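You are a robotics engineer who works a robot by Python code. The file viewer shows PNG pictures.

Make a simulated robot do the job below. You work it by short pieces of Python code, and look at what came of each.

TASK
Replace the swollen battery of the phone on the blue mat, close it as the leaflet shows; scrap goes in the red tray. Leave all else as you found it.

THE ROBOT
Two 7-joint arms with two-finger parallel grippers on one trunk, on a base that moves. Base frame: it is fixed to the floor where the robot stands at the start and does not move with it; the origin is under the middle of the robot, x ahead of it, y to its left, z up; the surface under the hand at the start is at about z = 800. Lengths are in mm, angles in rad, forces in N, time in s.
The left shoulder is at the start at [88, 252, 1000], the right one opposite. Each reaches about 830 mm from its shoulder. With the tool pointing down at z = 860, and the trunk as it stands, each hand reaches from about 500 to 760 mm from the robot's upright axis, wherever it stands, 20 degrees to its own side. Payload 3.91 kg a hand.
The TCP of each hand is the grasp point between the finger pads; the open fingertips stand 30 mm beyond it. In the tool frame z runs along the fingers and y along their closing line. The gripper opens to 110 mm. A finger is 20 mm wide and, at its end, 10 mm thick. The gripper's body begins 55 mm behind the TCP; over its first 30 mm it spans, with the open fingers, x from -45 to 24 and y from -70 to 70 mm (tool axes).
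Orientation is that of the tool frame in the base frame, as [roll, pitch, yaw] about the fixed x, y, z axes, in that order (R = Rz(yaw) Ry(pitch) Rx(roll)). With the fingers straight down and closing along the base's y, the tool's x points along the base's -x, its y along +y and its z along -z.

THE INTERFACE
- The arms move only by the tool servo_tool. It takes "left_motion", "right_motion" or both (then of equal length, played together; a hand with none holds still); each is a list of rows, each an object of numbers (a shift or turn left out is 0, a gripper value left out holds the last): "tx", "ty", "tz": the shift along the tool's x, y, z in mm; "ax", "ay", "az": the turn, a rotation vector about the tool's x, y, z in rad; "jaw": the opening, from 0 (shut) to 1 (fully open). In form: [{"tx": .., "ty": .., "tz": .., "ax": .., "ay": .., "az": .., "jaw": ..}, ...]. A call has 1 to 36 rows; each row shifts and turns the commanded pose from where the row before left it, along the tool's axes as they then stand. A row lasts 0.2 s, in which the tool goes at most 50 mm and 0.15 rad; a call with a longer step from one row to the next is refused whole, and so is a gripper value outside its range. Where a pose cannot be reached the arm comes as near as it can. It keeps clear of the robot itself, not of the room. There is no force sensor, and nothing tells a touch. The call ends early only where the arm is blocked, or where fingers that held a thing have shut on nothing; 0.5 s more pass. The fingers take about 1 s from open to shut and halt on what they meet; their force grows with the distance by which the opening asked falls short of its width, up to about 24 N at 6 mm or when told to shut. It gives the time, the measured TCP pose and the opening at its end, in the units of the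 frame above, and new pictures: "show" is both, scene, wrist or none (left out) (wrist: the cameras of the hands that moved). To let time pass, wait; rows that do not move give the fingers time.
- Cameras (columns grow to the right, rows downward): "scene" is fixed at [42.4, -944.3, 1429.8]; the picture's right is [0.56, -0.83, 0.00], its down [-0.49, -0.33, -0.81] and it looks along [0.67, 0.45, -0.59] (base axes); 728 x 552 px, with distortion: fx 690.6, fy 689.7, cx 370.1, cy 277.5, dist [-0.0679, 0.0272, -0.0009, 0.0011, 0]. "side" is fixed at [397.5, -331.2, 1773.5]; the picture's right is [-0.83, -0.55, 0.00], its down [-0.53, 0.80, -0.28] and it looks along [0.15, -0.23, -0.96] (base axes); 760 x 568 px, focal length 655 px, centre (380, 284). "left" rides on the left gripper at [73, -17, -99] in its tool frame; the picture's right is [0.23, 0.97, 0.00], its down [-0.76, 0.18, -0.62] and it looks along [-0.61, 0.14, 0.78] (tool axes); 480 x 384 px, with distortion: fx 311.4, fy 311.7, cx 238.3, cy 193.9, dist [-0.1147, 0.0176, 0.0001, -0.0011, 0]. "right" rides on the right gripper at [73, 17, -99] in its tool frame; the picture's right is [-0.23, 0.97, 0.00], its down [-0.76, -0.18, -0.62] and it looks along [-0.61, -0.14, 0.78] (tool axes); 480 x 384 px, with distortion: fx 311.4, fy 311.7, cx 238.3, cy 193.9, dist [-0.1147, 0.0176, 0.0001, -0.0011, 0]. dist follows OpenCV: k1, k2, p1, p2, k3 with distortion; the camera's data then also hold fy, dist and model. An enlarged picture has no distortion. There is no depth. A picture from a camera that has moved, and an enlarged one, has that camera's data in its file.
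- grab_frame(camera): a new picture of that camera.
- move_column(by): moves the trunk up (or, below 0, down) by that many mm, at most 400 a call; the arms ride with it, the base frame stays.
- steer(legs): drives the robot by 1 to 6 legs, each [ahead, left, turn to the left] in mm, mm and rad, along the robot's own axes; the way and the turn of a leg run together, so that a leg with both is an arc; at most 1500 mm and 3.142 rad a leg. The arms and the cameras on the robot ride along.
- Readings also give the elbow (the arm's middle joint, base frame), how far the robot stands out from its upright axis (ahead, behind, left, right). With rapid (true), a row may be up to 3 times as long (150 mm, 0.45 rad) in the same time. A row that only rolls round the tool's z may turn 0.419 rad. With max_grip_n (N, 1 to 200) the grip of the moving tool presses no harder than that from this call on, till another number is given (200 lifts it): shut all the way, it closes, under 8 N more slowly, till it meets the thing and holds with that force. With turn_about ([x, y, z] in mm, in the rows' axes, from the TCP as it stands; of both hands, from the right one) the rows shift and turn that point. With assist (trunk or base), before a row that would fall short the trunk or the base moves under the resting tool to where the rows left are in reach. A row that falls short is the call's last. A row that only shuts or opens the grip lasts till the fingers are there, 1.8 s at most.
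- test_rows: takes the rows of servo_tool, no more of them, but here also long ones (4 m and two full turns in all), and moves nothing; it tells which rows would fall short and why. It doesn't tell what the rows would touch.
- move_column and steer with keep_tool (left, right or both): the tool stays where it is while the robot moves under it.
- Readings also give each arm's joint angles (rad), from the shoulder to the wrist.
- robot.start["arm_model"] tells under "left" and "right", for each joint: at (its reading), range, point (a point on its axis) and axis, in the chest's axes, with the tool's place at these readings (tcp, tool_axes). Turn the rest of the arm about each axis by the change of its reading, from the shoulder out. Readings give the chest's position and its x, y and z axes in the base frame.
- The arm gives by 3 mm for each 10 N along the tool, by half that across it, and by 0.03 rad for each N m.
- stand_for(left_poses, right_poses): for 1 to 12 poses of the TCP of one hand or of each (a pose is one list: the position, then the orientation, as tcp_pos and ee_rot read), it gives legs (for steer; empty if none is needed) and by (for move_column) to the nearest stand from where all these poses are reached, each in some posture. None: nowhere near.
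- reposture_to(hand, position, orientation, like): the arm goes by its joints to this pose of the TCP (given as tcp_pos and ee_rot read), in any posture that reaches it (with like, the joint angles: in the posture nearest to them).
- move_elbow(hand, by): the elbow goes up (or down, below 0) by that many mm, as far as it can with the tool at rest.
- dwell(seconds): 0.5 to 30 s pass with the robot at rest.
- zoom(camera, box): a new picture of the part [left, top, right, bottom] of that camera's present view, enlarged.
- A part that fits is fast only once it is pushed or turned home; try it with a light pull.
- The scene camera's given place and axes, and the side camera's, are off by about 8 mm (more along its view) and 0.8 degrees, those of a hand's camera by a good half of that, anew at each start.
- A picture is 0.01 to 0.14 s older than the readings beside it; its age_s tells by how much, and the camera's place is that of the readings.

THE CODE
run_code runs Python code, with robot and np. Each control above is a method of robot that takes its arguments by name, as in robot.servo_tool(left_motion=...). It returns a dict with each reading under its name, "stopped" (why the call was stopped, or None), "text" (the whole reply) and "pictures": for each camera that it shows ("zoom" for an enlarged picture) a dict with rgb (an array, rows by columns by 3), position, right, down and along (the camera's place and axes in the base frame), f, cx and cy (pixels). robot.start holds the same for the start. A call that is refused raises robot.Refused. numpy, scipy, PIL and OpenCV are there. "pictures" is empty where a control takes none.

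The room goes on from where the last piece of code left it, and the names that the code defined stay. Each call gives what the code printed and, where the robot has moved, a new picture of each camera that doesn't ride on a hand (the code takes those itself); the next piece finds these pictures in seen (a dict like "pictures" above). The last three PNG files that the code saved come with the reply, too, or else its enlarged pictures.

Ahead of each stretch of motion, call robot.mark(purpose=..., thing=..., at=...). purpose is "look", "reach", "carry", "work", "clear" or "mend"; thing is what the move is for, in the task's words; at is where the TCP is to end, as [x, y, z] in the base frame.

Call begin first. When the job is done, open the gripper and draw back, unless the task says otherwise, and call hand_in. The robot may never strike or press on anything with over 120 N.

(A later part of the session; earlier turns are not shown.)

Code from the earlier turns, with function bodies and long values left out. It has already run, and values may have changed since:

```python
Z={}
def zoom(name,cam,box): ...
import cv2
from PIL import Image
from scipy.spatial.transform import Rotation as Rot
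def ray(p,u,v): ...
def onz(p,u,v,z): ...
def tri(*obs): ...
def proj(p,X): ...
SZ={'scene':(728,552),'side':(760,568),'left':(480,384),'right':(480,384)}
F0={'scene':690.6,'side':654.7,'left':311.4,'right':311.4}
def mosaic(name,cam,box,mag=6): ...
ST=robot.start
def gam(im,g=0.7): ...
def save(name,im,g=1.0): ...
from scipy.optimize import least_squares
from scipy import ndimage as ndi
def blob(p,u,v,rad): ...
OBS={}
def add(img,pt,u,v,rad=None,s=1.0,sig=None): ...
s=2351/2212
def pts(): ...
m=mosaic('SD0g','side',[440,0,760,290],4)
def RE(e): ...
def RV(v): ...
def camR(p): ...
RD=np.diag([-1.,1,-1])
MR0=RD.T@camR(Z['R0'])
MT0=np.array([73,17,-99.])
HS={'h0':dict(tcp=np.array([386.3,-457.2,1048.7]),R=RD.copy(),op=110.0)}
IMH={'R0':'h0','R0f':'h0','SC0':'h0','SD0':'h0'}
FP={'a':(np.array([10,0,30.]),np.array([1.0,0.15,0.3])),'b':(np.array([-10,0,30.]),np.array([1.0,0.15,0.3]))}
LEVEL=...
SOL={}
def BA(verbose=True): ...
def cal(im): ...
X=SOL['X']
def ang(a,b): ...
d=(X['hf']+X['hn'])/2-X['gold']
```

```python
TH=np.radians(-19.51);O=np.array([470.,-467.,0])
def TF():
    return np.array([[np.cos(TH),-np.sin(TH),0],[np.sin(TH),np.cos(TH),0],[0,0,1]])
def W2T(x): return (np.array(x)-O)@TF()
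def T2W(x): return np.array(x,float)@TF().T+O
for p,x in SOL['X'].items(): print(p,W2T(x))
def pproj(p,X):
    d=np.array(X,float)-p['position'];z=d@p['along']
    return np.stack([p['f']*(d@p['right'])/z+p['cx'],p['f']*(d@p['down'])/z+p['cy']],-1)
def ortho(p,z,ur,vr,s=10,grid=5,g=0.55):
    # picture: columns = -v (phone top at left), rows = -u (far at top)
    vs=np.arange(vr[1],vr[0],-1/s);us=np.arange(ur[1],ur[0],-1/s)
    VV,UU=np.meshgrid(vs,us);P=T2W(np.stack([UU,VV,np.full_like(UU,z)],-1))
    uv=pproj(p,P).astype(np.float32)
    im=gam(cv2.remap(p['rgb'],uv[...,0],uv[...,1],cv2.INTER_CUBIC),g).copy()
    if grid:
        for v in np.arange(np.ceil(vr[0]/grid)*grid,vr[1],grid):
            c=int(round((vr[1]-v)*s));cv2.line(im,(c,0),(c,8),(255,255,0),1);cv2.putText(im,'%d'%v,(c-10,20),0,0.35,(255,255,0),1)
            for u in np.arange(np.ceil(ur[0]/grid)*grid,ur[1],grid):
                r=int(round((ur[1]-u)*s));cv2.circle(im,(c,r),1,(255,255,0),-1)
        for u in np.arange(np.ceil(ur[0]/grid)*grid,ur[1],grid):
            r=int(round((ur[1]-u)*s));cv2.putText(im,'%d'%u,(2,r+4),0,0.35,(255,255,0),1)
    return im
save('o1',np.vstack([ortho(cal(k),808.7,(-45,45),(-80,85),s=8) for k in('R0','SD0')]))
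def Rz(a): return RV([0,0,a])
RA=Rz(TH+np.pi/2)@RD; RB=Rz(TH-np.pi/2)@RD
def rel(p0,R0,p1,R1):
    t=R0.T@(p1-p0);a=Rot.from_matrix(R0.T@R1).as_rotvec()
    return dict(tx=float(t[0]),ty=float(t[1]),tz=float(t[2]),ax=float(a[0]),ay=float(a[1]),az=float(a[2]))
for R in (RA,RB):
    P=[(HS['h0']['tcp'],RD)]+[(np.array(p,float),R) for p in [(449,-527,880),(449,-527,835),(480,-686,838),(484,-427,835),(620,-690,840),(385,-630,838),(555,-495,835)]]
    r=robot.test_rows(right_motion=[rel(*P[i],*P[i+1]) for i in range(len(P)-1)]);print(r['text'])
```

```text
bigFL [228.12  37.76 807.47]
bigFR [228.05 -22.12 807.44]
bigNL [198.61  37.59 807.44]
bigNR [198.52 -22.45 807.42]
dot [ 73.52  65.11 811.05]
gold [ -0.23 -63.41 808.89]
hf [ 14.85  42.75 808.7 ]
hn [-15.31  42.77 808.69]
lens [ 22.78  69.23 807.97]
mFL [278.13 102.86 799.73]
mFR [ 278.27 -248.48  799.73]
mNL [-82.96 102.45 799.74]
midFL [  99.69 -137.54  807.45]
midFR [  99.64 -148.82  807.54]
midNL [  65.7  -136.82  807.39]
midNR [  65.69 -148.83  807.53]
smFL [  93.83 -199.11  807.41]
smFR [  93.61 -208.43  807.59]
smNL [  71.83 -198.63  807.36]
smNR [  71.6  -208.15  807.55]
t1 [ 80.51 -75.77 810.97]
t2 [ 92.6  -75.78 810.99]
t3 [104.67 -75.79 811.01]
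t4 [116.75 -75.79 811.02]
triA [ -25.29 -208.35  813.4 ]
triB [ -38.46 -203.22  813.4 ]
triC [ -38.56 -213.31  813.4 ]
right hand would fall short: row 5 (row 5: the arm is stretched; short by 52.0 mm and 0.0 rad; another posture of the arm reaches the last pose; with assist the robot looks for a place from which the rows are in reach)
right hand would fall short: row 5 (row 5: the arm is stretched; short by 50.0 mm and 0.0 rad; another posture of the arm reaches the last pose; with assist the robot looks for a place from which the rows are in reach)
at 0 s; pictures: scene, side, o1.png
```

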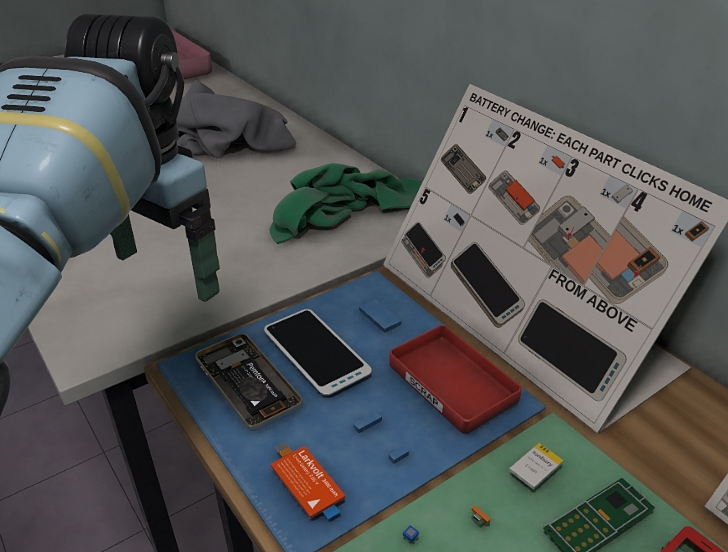

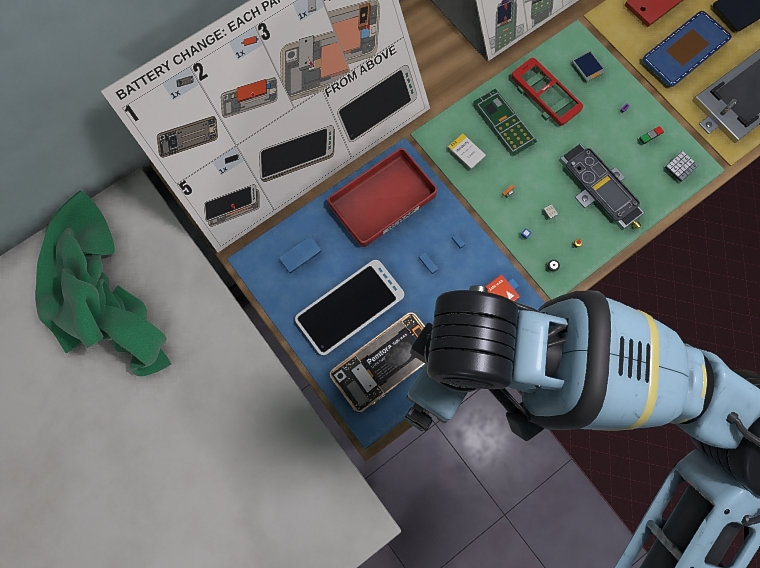

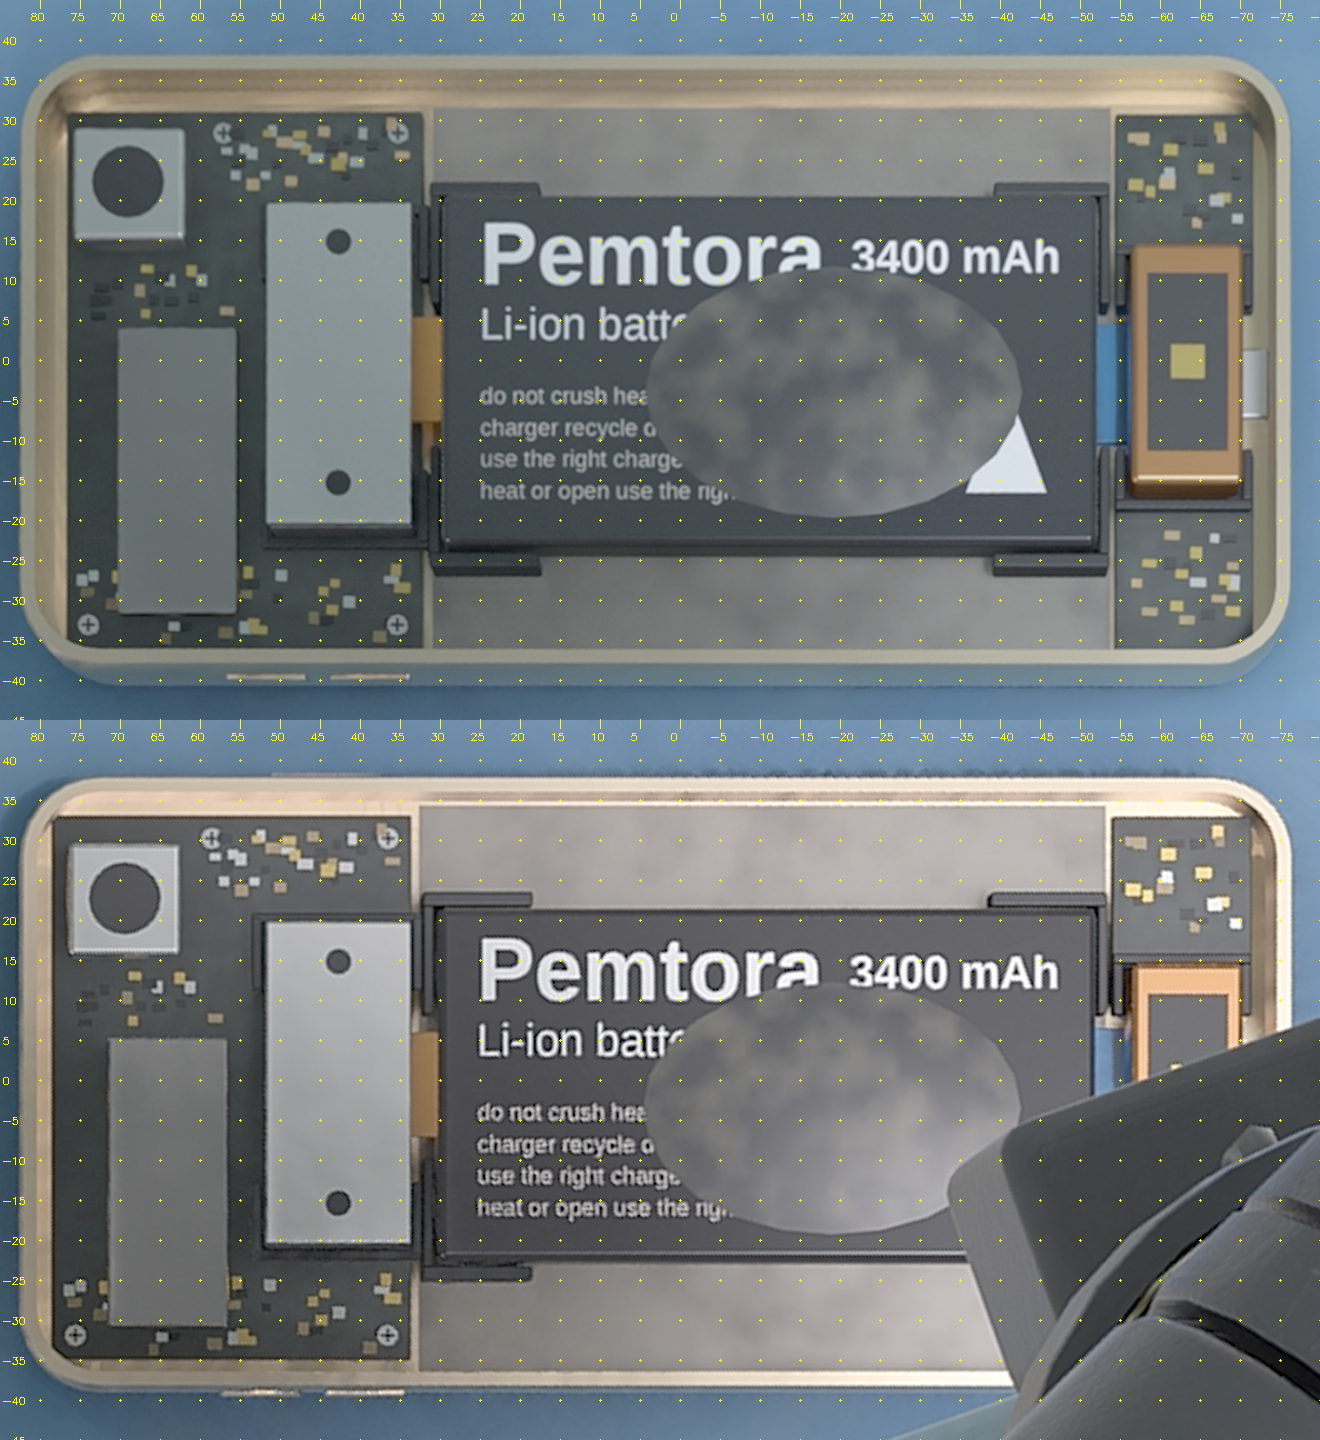

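```python
sc=cal('SC0');sd=cal('SD0');r0=cal('R0')
for n,a,b in [('NL',(1230,438),(706,560)),('FL',(1487,306),(535,349)),('FR',(1881,620),(897,96)),('NR',(1610,783),(1073,298))]:
    x,e=tri((sc,*a),(sd,*b));print(n,W2T(x),x,e)
def pose(pT,R): return [float(v) for v in T2W(pT)]+[float(v) for v in Rot.from_matrix(R).as_euler('xyz')]
PT=[(0,-63,836),(83,-203,840),(0,43,836),(205,-160,834),(205,-160,880),(-27,-177,838),(99,0,836)]
for R in (RA,RB):
    print(robot.stand_for(right_poses=[pose(p,R) for p in PT])['text'])
    for tgt in [(205,-160,834),(197,-148,834)]:
        P=[(HS['h0']['tcp'],RD)]+[(T2W(p),R) for p in [(0,-10,880),(0,-10,836),(0,-10,880),(tgt[0],tgt[1],880),tgt]]
        print(robot.test_rows(right_motion=[rel(*P[i],*P[i+1]) for i in range(len(P)-1)])['text'])
```

```text
NL [165.78 -79.11 824.02] [ 599.84 -596.94  824.02] [0.10949259847709446, 0.10949259847718053]
FL [253.85 -78.   824.48] [ 683.22 -625.3   824.48] [0.050126563717151386, 0.05012656371708288]
FR [ 255.31 -222.18  823.85] [ 636.45 -761.68  823.85] [0.10864229499679387, 0.10864229499686746]
NR [ 165.86 -223.22  824.78] [ 551.78 -732.79  824.78] [0.21219243177085984, 0.2121924317707825]
legs: [[75.0, -225.0, 0.0]]
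by: 0.0
right hand would fall short: row 4, 5 (row 4: the arm is stretched; short by 38.0 mm and 0.0 rad; no clear posture reaches the last pose from here; it does with the base 71.0 mm ahead and -71.0 to the left; it does with the tool turned by [-0.175, -0.489, 0.0] rad about the base axes; with assist the robot looks for a place from which the rows are in reach)
right hand would fall short: row 4, 5 (row 4: the arm is stretched; short by 28.0 mm and 0.0 rad; no clear posture reaches the last pose from here; it does with the base 100.0 mm ahead and 0.0 to the left; it does with the tool turned by [-0.175, -0.489, 0.0] rad about the base axes; with assist the robot looks for a place from which the rows are in reach)
legs: [[75.0, -225.0, 0.0]]
by: 0.0
right hand would fall short: row 4, 5 (row 4: the arm is stretched; short by 44.0 mm and 0.0 rad; no clear posture reaches the last pose from here; it does with the base 71.0 mm ahead and -71.0 to the left; it does with the tool turned by [-0.175, -0.489, 0.0] rad about the base axes; with assist the robot looks for a place from which the rows are in reach)
right hand would fall short: row 4, 5 (row 4: the arm is stretched; short by 30.0 mm and 0.0 rad; no clear posture reaches the last pose from here; it does with the base 100.0 mm ahead and 0.0 to the left; it does with the tool turned by [-0.175, -0.489, 0.0] rad about the base axes; with assist the robot looks for a place from which the rows are in reach)
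at 0 s; pictures: scene, side
```

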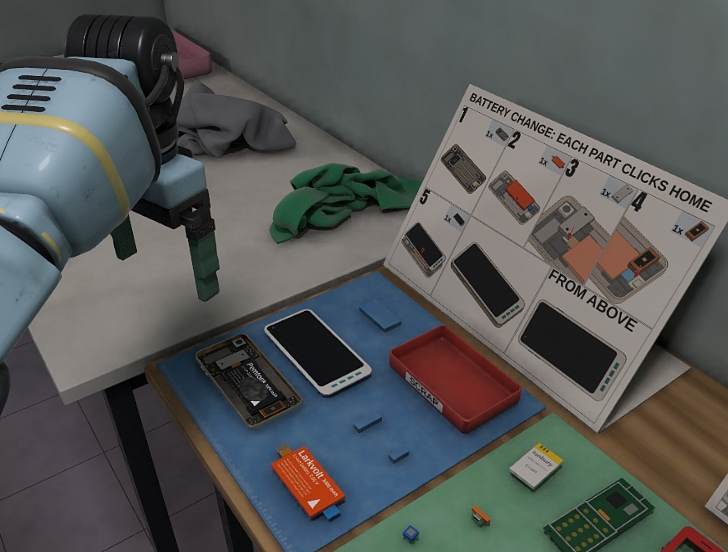

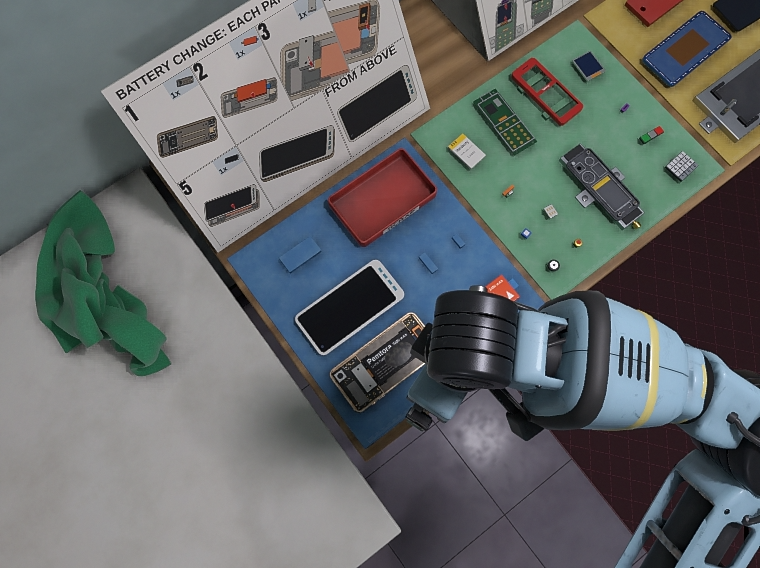

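```python
s0=robot.start['pictures']['scene']
print('white corner',onz(s0,63,392,800),'leg1 top',onz(s0,105,390,740),onz(s0,135,388,740),'leg2',onz(s0,225,505,650),onz(s0,225,505,600),'wood corner',onz(s0,146,366,798))
for sh in [(0,-100,0),(0,-130,0),(0,-170,0)]:
  for R in (RA,RB):
    seq=[(0,-63,880),(0,-63,834),(83,-203,840),(0,43,870),(0,43,830),(0,-10,836),(0,-10,880),(208,-152,880),(208,-152,832),(-27,-177,870),(-27,-177,838),(99,0,836)]
    P=[(HS['h0']['tcp'],RD)]+[(T2W(p)-np.array(sh),R) for p in seq]
    print(sh,robot.test_rows(right_motion=[rel(*P[i],*P[i+1]) for i in range(len(P)-1)])['text'])
```

```text
white corner [ 328.37 -279.3   800.  ] leg1 top [ 392.09 -261.65  740.  ] [ 418.85 -293.44  740.  ] leg2 [ 390.07 -476.78  650.  ] [ 412.36 -446.81  600.  ] wood corner [ 422.95 -328.51  798.  ]
(0, -100, 0) every row is in reach
(0, -100, 0) every row is in reach
(0, -130, 0) every row is in reach
(0, -130, 0) every row is in reach
(0, -170, 0) every row is in reach
(0, -170, 0) every row is in reach
at 0 s; pictures: scene, side
```

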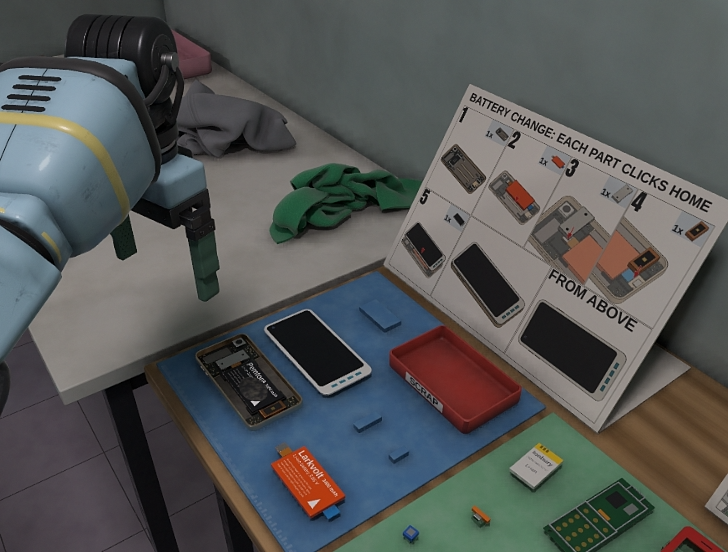

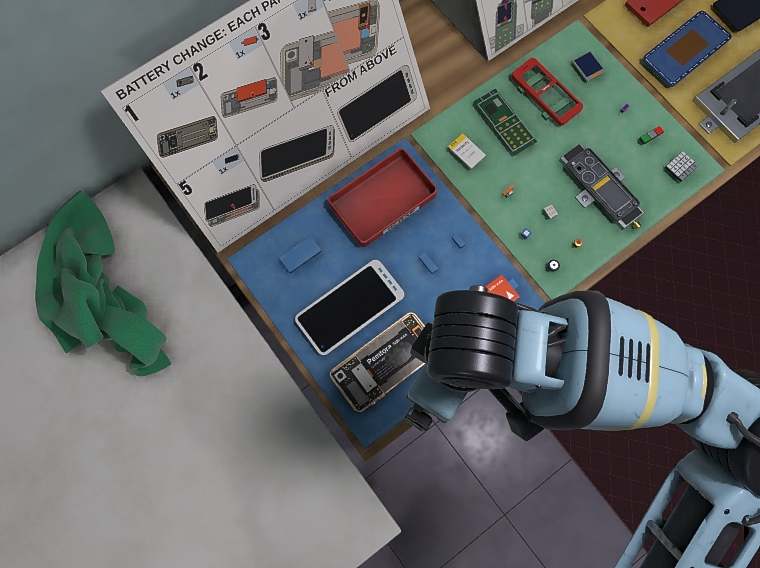

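```python
robot.mark(purpose='reach',thing='phone on the blue mat',at=[387,-567,1048])
ST=robot.steer(legs=[[0,-110,0]]);print(ST['text'])
m=mosaic('R1','right',[60,10,470,270],4);print(m['rgb'].shape,m['position'],camR(m)@MR0.T,m['position']-camR(m)@MR0.T@MT0);save('R1',m['rgb'],0.7)
m=mosaic('SD1','side',[222,130,545,455],5)
save('R1',Z['R1']['rgb'],0.7)
```

```text
time_s: 2.0
left_tcp_pos: [423.8, -192.0, 1048.3]
left_ee_rot: [3.141, 0.0, -3.14]
left_opening: 109.9
left_joint angles: [2.47, -0.094, -1.136, 1.386, 1.789, -2.011, 1.592]
left_elbow: [399.5, 83.5, 1101.8]
right_tcp_pos: [387.0, -567.2, 1049.6]
right_ee_rot: [3.141, -0.001, -3.141]
right_opening: 109.9
right_joint angles: [0.649, 1.96, 0.419, 1.85, 2.087, -1.855, 0.435]
right_elbow: [110.8, -663.4, 1138.8]
trunk travel left (down, up): [-259.0, 255.0]
robot x, y, heading: [-4.6, -111.9, 0.005]
stands out: [485.0, 320.0, 312.0, 631.0]
chest position: [72.3, -111.0, 1012.3]
chest axes: [[0.8118, 0.0015, -0.5839], [-0.0016, 1.0, 0.0002], [0.5839, 0.0008, 0.8118]]
(1168, 1824, 3) [ 312.7 -551.  1147.2] [[-1. -0.  0.]
 [-0.  1.  0.]
 [-0.  0. -1.]] [ 385.77 -567.84 1048.23]
at 2 s; pictures: scene, side, R1.png
```

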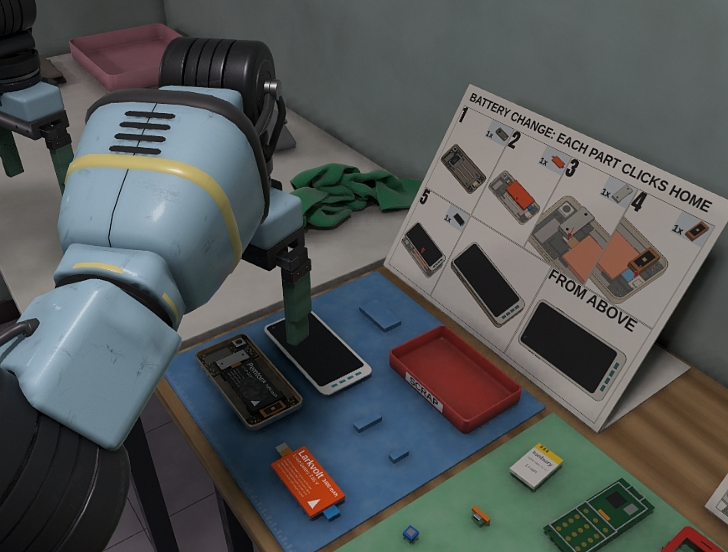

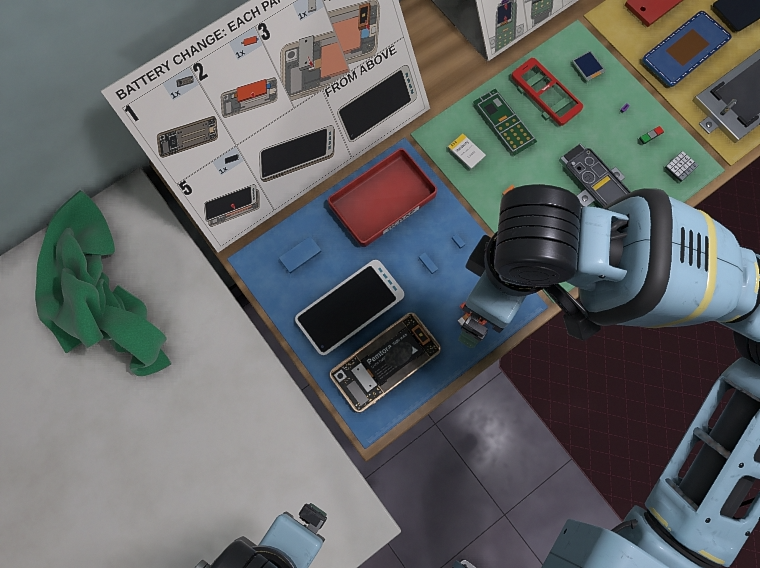

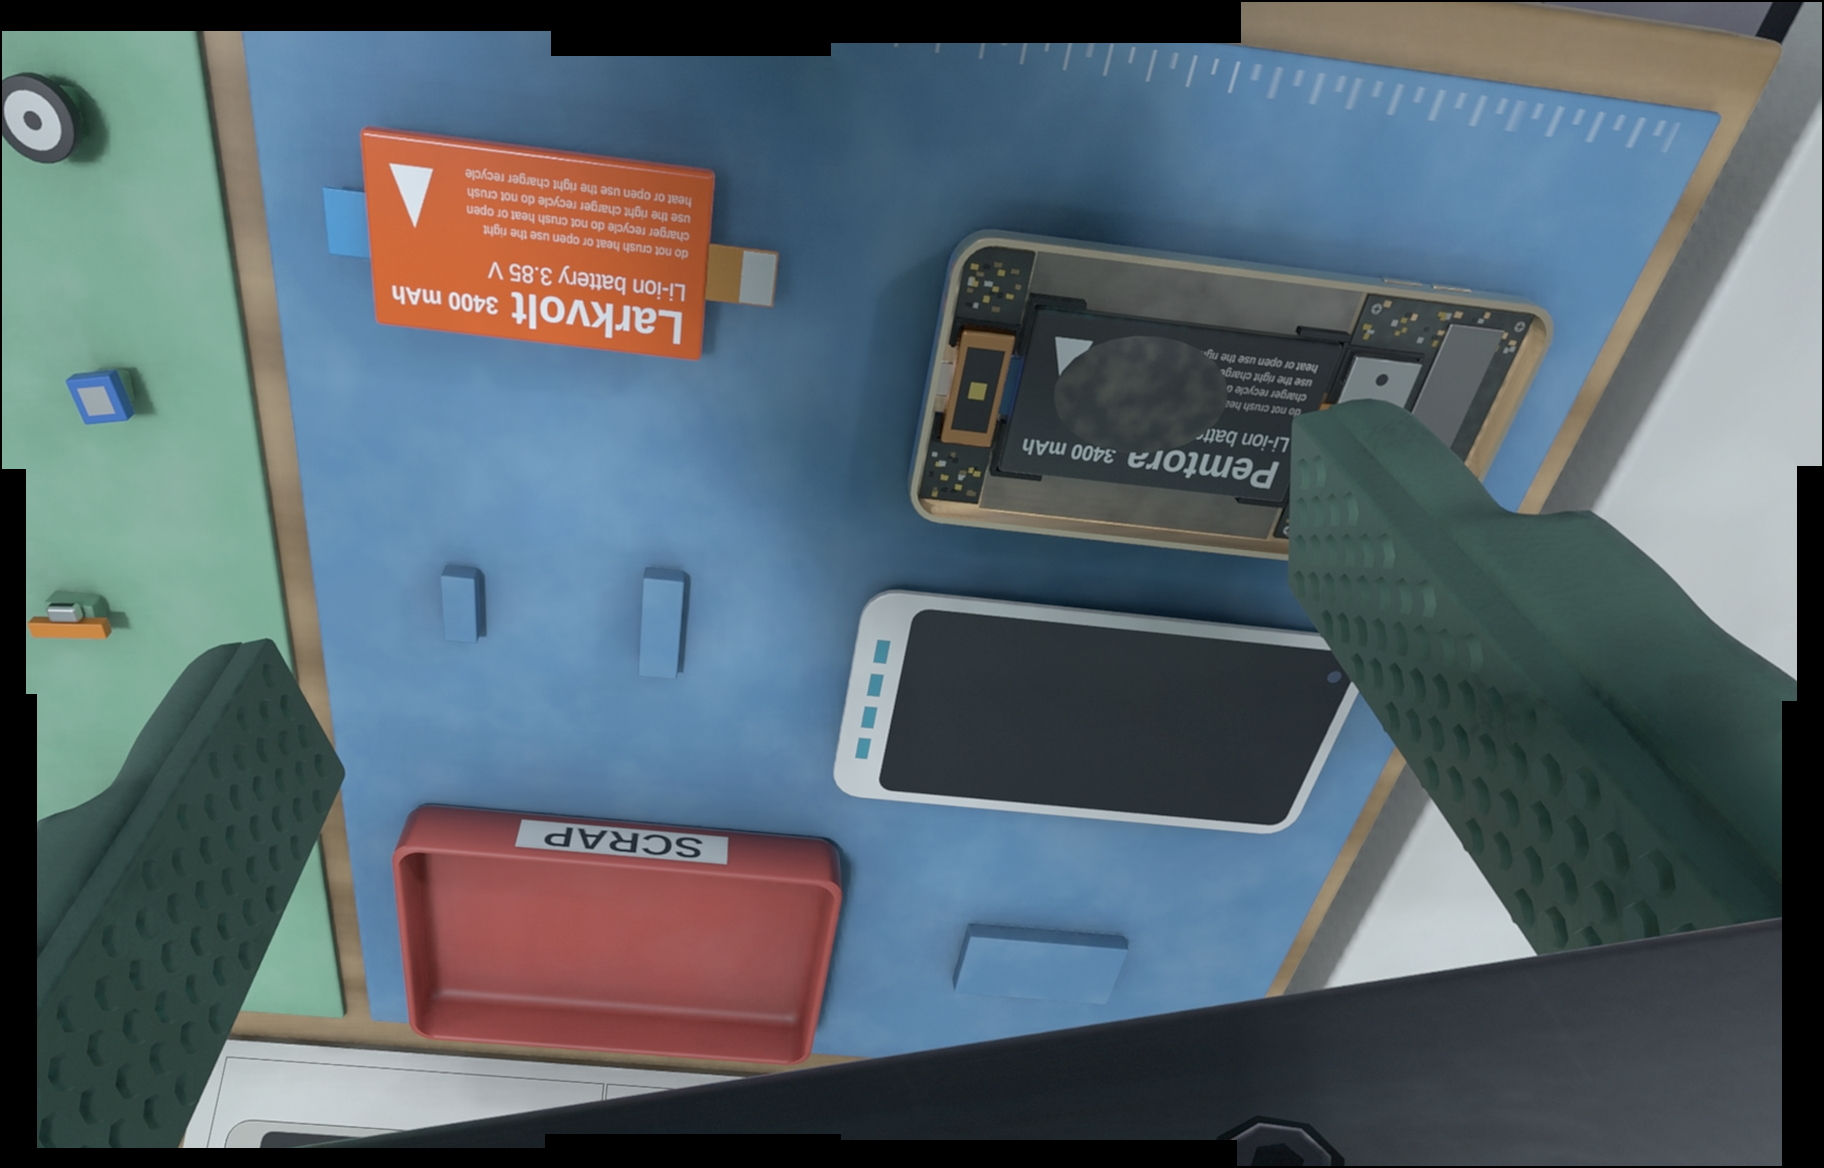

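```python
def handstate(name,img,cmd=None):
    p=Z[img];R=camR(p)@MR0.T;t1=p['position']-R@MT0;t2=np.array(ST['right_tcp_pos'])
    R=Rot.from_matrix([R,RE(ST['right_ee_rot'])]).mean().as_matrix()
    HS[name]=dict(tcp=(t1+t2)/2,R=R,op=ST['right_opening']);IMH[img]=name
    print('cam-tcp',W2T(t1),'read',W2T(t2),'op',ST['right_opening'])
handstate('h1','R1');IMH['SD1']='h1'
for pt,q,rad in [('gold',(977,391),9),('hn',(1382,380),6),('dot',(1333.5,677),7),('t1',(881.5,652),10),('t2',(875,685),10),('t3',(869,717),10),('t4',(862.5,748.5),10),
  ('mNL',(1721,113),0),('triA',(415.5,227.5),0),('triB',(433,168.5),0),('triC',(389,164),0),
  ('bigNL',(1126,950),0),('bigFL',(1108,1004),0),('bigFR',(954,992),0),('bigNR',(967,938),0),
  ('midNL',(685,584),0),('midFL',(677,678),0),('midFR',(639,675),0),('midNR',(643,580.5),0),
  ('smNL',(476,581),0),('smFL',(476,642),0),('smFR',(443,640),0),('smNR',(441,578),0),
  ('Fma',(269,634),0),('Fmb',(347.5,773),0),('Fpa',(1293,415),0),('Fpb',(1288,587),0)]:
    add('R1',pt,*q,rad=rad)
u,v=pproj(cal('SD0')|{k:Z['SD1'][k] for k in('f','cx','cy')},SOL['X']['gold']);add('SD1','gold',u,v,rad=7)
BA()
for p in ['gold','hn','hf','t1','mNL','triA']: print(p,W2T(SOL['X'][p]))
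CMD={'p':SOL['H']['h1'][0].copy(),'R':SOL['H']['h1'][1].copy(),'jaw':110.}
LOG=[]
def play(poses,**kw):
    global ST
    rows=[];p0,R0=CMD['p'],CMD['R']
    for p,R,j in poses:
        r=rel(p0,R0,p,R)
        if j is not None: r['jaw']=float(np.clip(j/110,0,1))
        rows.append(r);p0,R0=p,R
    ST=robot.servo_tool(right_motion=rows,**kw)
    CMD['p'],CMD['R']=np.array(p0),np.array(R0)
    js=[j for _,_,j in poses if j is not None]
    if js: CMD['jaw']=js[-1]
    e=Rot.from_matrix(RE(ST['right_ee_rot'])@R0.T).as_rotvec()@TF()*1000
    print('t',ST['time_s'],'rows',len(rows),'stopped',ST['stopped'],'cmd',W2T(p0),'read',W2T(ST['right_tcp_pos']),'rot err mrad',e,'op',ST['right_opening'])
    LOG.append((W2T(p0),W2T(ST['right_tcp_pos']),ST['right_joint angles']))
    return ST
def sm(s): s=np.clip(s,0,1);return s*s*(3-2*s)
def slerp(R0,R1,s): return R0@RV(Rot.from_matrix(R0.T@R1).as_rotvec()*s)
g=W2T(SOL['X']['gold'])
tgt=T2W([g[0],g[1]+0.5,g[2]+30+24])
robot.mark(purpose='reach',thing='speaker over the battery tab',at=[float(v) for v in T2W([g[0],g[1],g[2]+26.5])])
n=14;p0,R0=CMD['p'],CMD['R']
play([(p0+(tgt-p0)*np.array([sm(i/n*1.15),sm(i/n*1.15),sm(i/n)]),slerp(R0,RA,sm(i/n)),110+(36-110)*sm(i/n*1.3)) for i in range(1,n+1)])
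print(ST['text'])
m=mosaic('R2','right',[60,0,440,280],4);print(m['rgb'].shape);save('R2',m['rgb'],0.65)
handstate('h2','R2')
```

```text
cam-tcp [ -45.71 -123.18 1048.23] read [ -44.77 -122.17 1049.6 ] op 109.9
rms 0.5511700250966693 cams [[-7.48 -1.31  8.03 -1.9  -7.84 -3.6 ]
 [-3.38  2.29 -3.79 -7.04 -6.41  7.02]
 [-5.5   5.13 -1.25 -1.25  2.29 -0.71]]
dh {'h0': array([-0.37,  0.09, -0.02, -0.02, -0.37, -0.54]), 'h1': array([ 0.46, -0.16,  0.07,  0.54, -0.08,  0.23])}
{'a': array([ 9.77,  0.03, 29.97]), 'b': array([-9.77,  0.01, 29.97])}
gold [ -0.88 -63.33 809.69]
hn [-15.89  42.61 809.46]
hf [ 14.22  42.58 809.47]
t1 [ 79.74 -75.69 811.71]
mNL [-83.45 102.14 800.45]
triA [ -25.87 -207.86  814.12]
t 5.0 rows 14 stopped None cmd [ -0.88 -62.83 863.69] read [ -0.53 -61.08 862.5 ] rot err mrad [-4.   -0.59 -1.69] op 37.2
time_s: 5.0
left_tcp_pos: [423.8, -192.1, 1048.2]
left_ee_rot: [3.141, 0.0, -3.14]
left_opening: 109.9
left_joint angles: [2.47, -0.094, -1.136, 1.386, 1.789, -2.009, 1.592]
left_elbow: [398.3, 83.1, 1100.3]
right_tcp_pos: [449.1, -524.4, 862.5]
right_ee_rot: [-3.141, -0.004, -1.913]
right_opening: 37.2
right_joint angles: [0.113, 1.967, 0.457, 1.993, 1.85, -1.36, -0.649]
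right_elbow: [181.4, -663.2, 1108.8]
right joints allow a turn about the tool's z of: [4.014, -2.269]
trunk travel left (down, up): [-259.0, 255.0]
robot x, y, heading: [-4.6, -112.1, 0.005]
stands out: [509.0, 320.0, 312.0, 632.0]
chest position: [72.2, -111.1, 1012.5]
chest axes: [[0.8119, 0.0014, -0.5838], [-0.0017, 1.0, 0.0], [0.5837, 0.0009, 0.8119]]
(1233, 1689, 3)
cam-tcp [ -0.56 -62.49 863.24] read [ -0.53 -61.08 862.5 ] op 37.2
at 5 s; pictures: scene, side, R2.png
```

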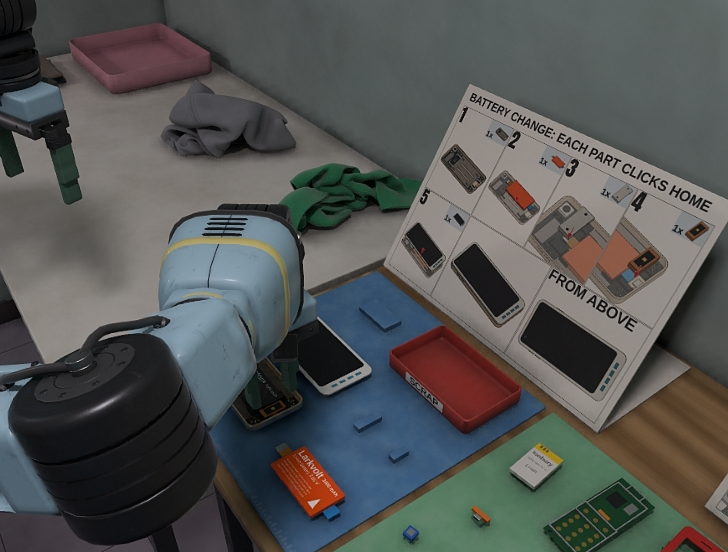

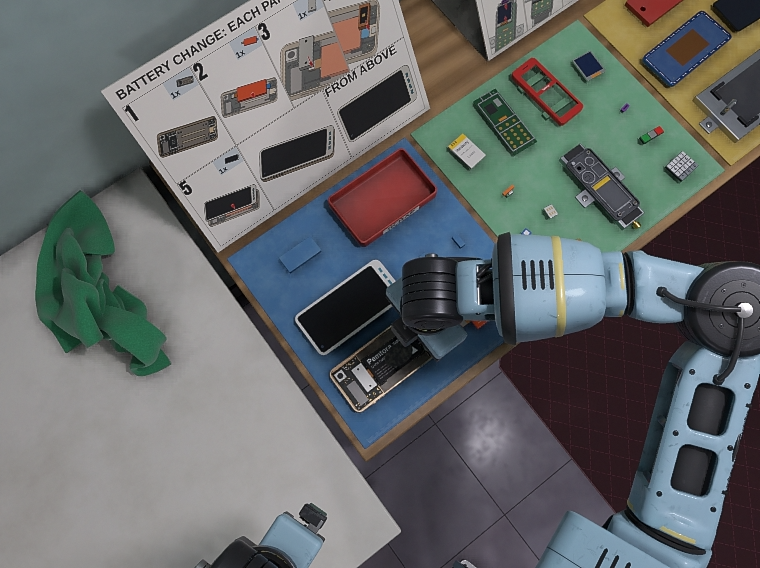

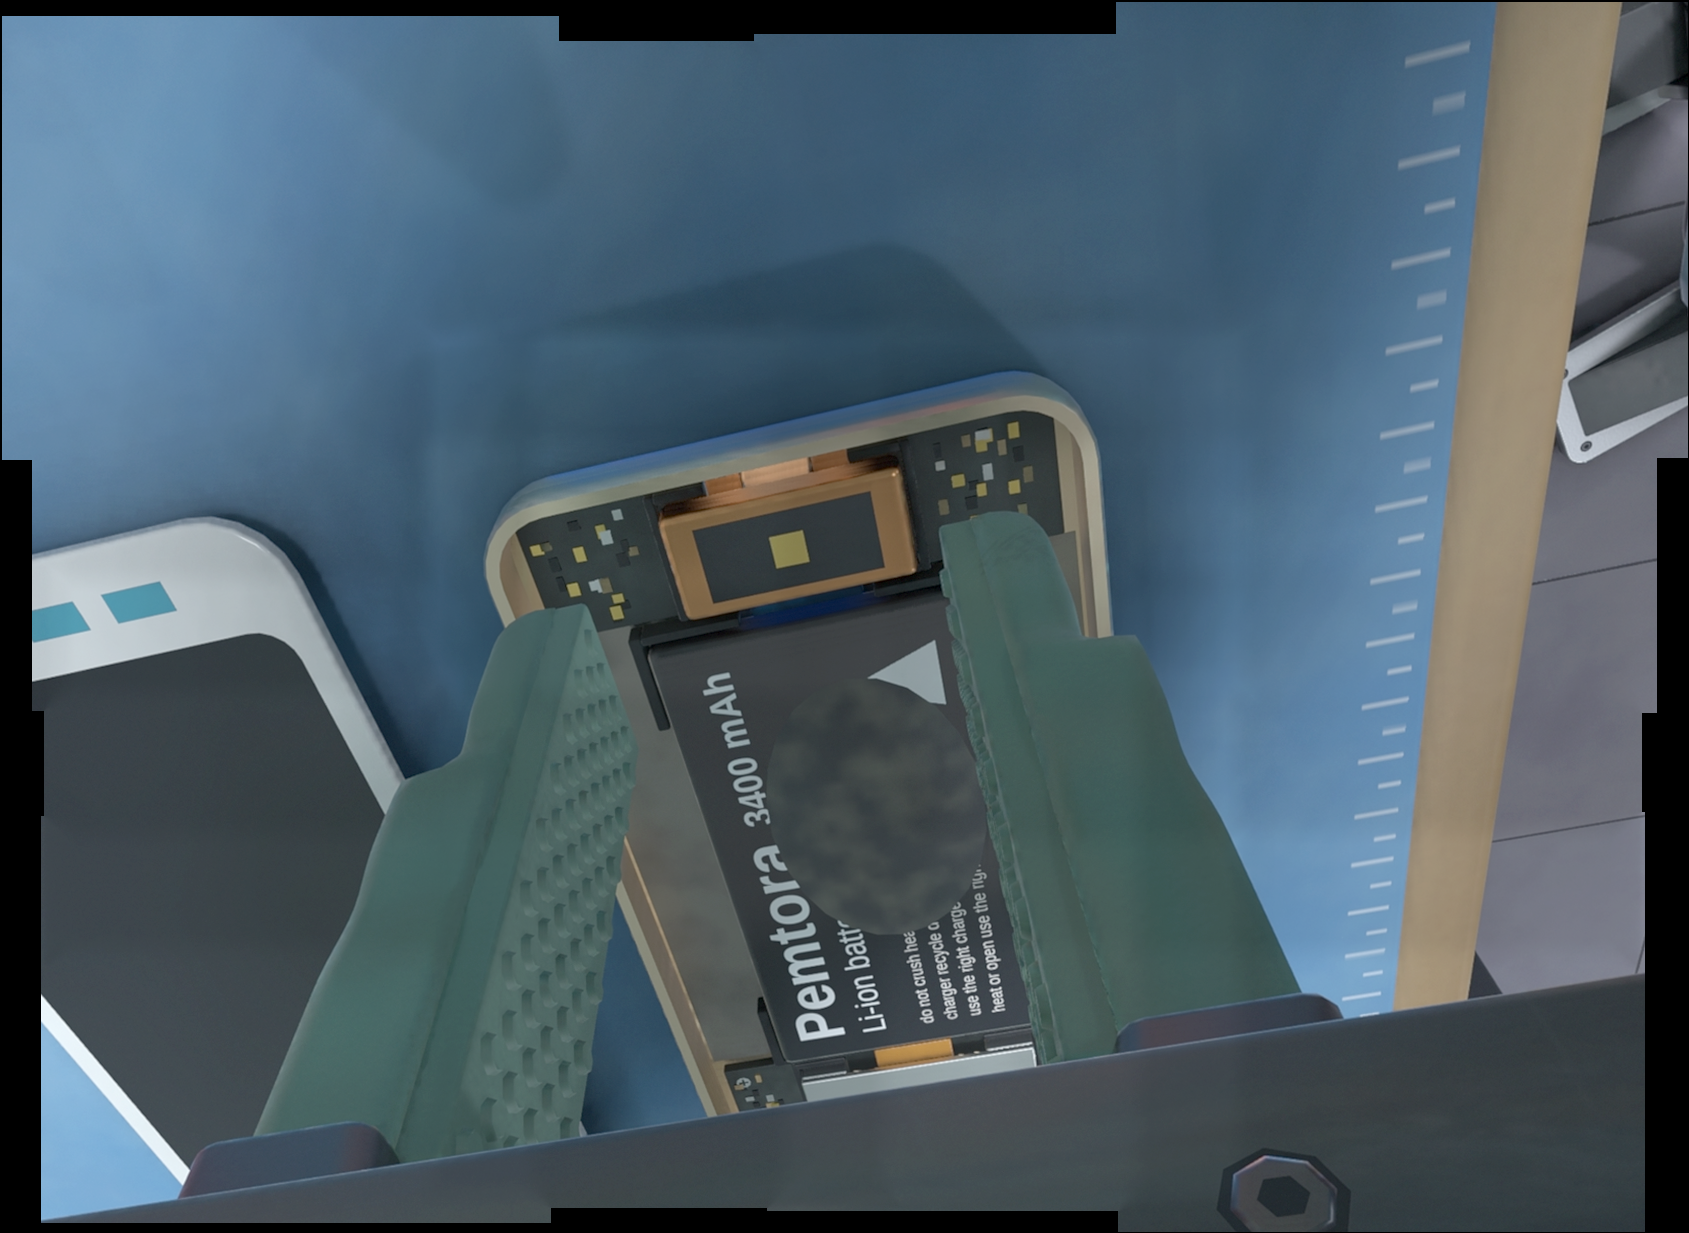

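```python
m=mosaic('R2w','right',[0,0,480,290],5);IMH['R2w']='h2';print(m['rgb'].shape)
m=mosaic('SC2','scene',[225,340,345,435],6);IMH['SC2']='h2'
for pt,q,rad in [('gold',(789,549),20),('t1',(139,602),28),('Fma',(585,601),0),('Fmb',(640,748),0),('Fpa',(938,526),0)]:
    add('R2',pt,*q,rad=rad)
BA()
def patch(p,XT,half,s):
    a=np.arange(-int(half*s),int(half*s)+1)/s
    UU,VV=np.meshgrid(a,a);P=T2W(np.stack([UU+XT[0],VV+XT[1],np.full_like(UU,XT[2])],-1))
    uv=pproj(p,P).astype(np.float32)
    im=cv2.remap(p['rgb'],uv[...,0],uv[...,1],cv2.INTER_CUBIC).astype(np.float32)
    ok=(im.sum(2)>0).mean()
    return cv2.GaussianBlur(np.sqrt(im.mean(2)),(0,0),s*0.2),ok
def match(T,p,XT,half,search=2.5,s=8):
    S,ok=patch(p,XT,half+search,s)
    if ok<0.97: return None,0
    c=cv2.matchTemplate(S,T,cv2.TM_CCOEFF_NORMED);_,mx,_,(i,j)=cv2.minMaxLoc(c)
    if not(0<i<c.shape[1]-1 and 0<j<c.shape[0]-1): return None,0
    di=0.5*(c[j,i-1]-c[j,i+1])/(c[j,i-1]-2*c[j,i]+c[j,i+1]);dj=0.5*(c[j-1,i]-c[j+1,i])/(c[j-1,i]-2*c[j,i]+c[j+1,i])
    k=(c.shape[0]-1)/2
    d=np.array([(i+di-k)/s,(j+dj-k)/s,0])
    return pproj(p,T2W(np.array(XT)+d)),mx
save('o1',np.hstack([ortho(cal(k),804.5,(-42,42),(-80,-30),s=10) for k in('R0','R2w','SC0')]))
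save('SC2',Z['SC2']['rgb'],0.55)
print(W2T(SOL['H']['h2'][0]),W2T(SOL['X']['gold']))
```

```text
(1642, 2719, 3)
rms 0.561230191087348 cams [[-7.34 -1.35  7.62 -2.41 -7.3  -4.1 ]
 [-2.41  3.75 -4.58 -6.64 -6.2   7.5 ]
 [-5.28  4.76 -2.82 -1.    3.17 -0.41]]
dh {'h0': array([-0.43,  0.14,  0.03, -0.03, -0.38, -0.57]), 'h1': array([ 0.45,  0.18,  0.02,  0.75, -0.14,  0.3 ]), 'h2': array([ 0.06, -0.42,  0.02, -0.14, -0.08,  0.04])}
{'a': array([ 9.75,  0.26, 29.97]), 'b': array([-9.75,  0.15, 29.97])}
[ -0.35 -62.16 862.89] [ -1.75 -63.11 811.07]
at 5 s; pictures: o1.png, SC2.png
```

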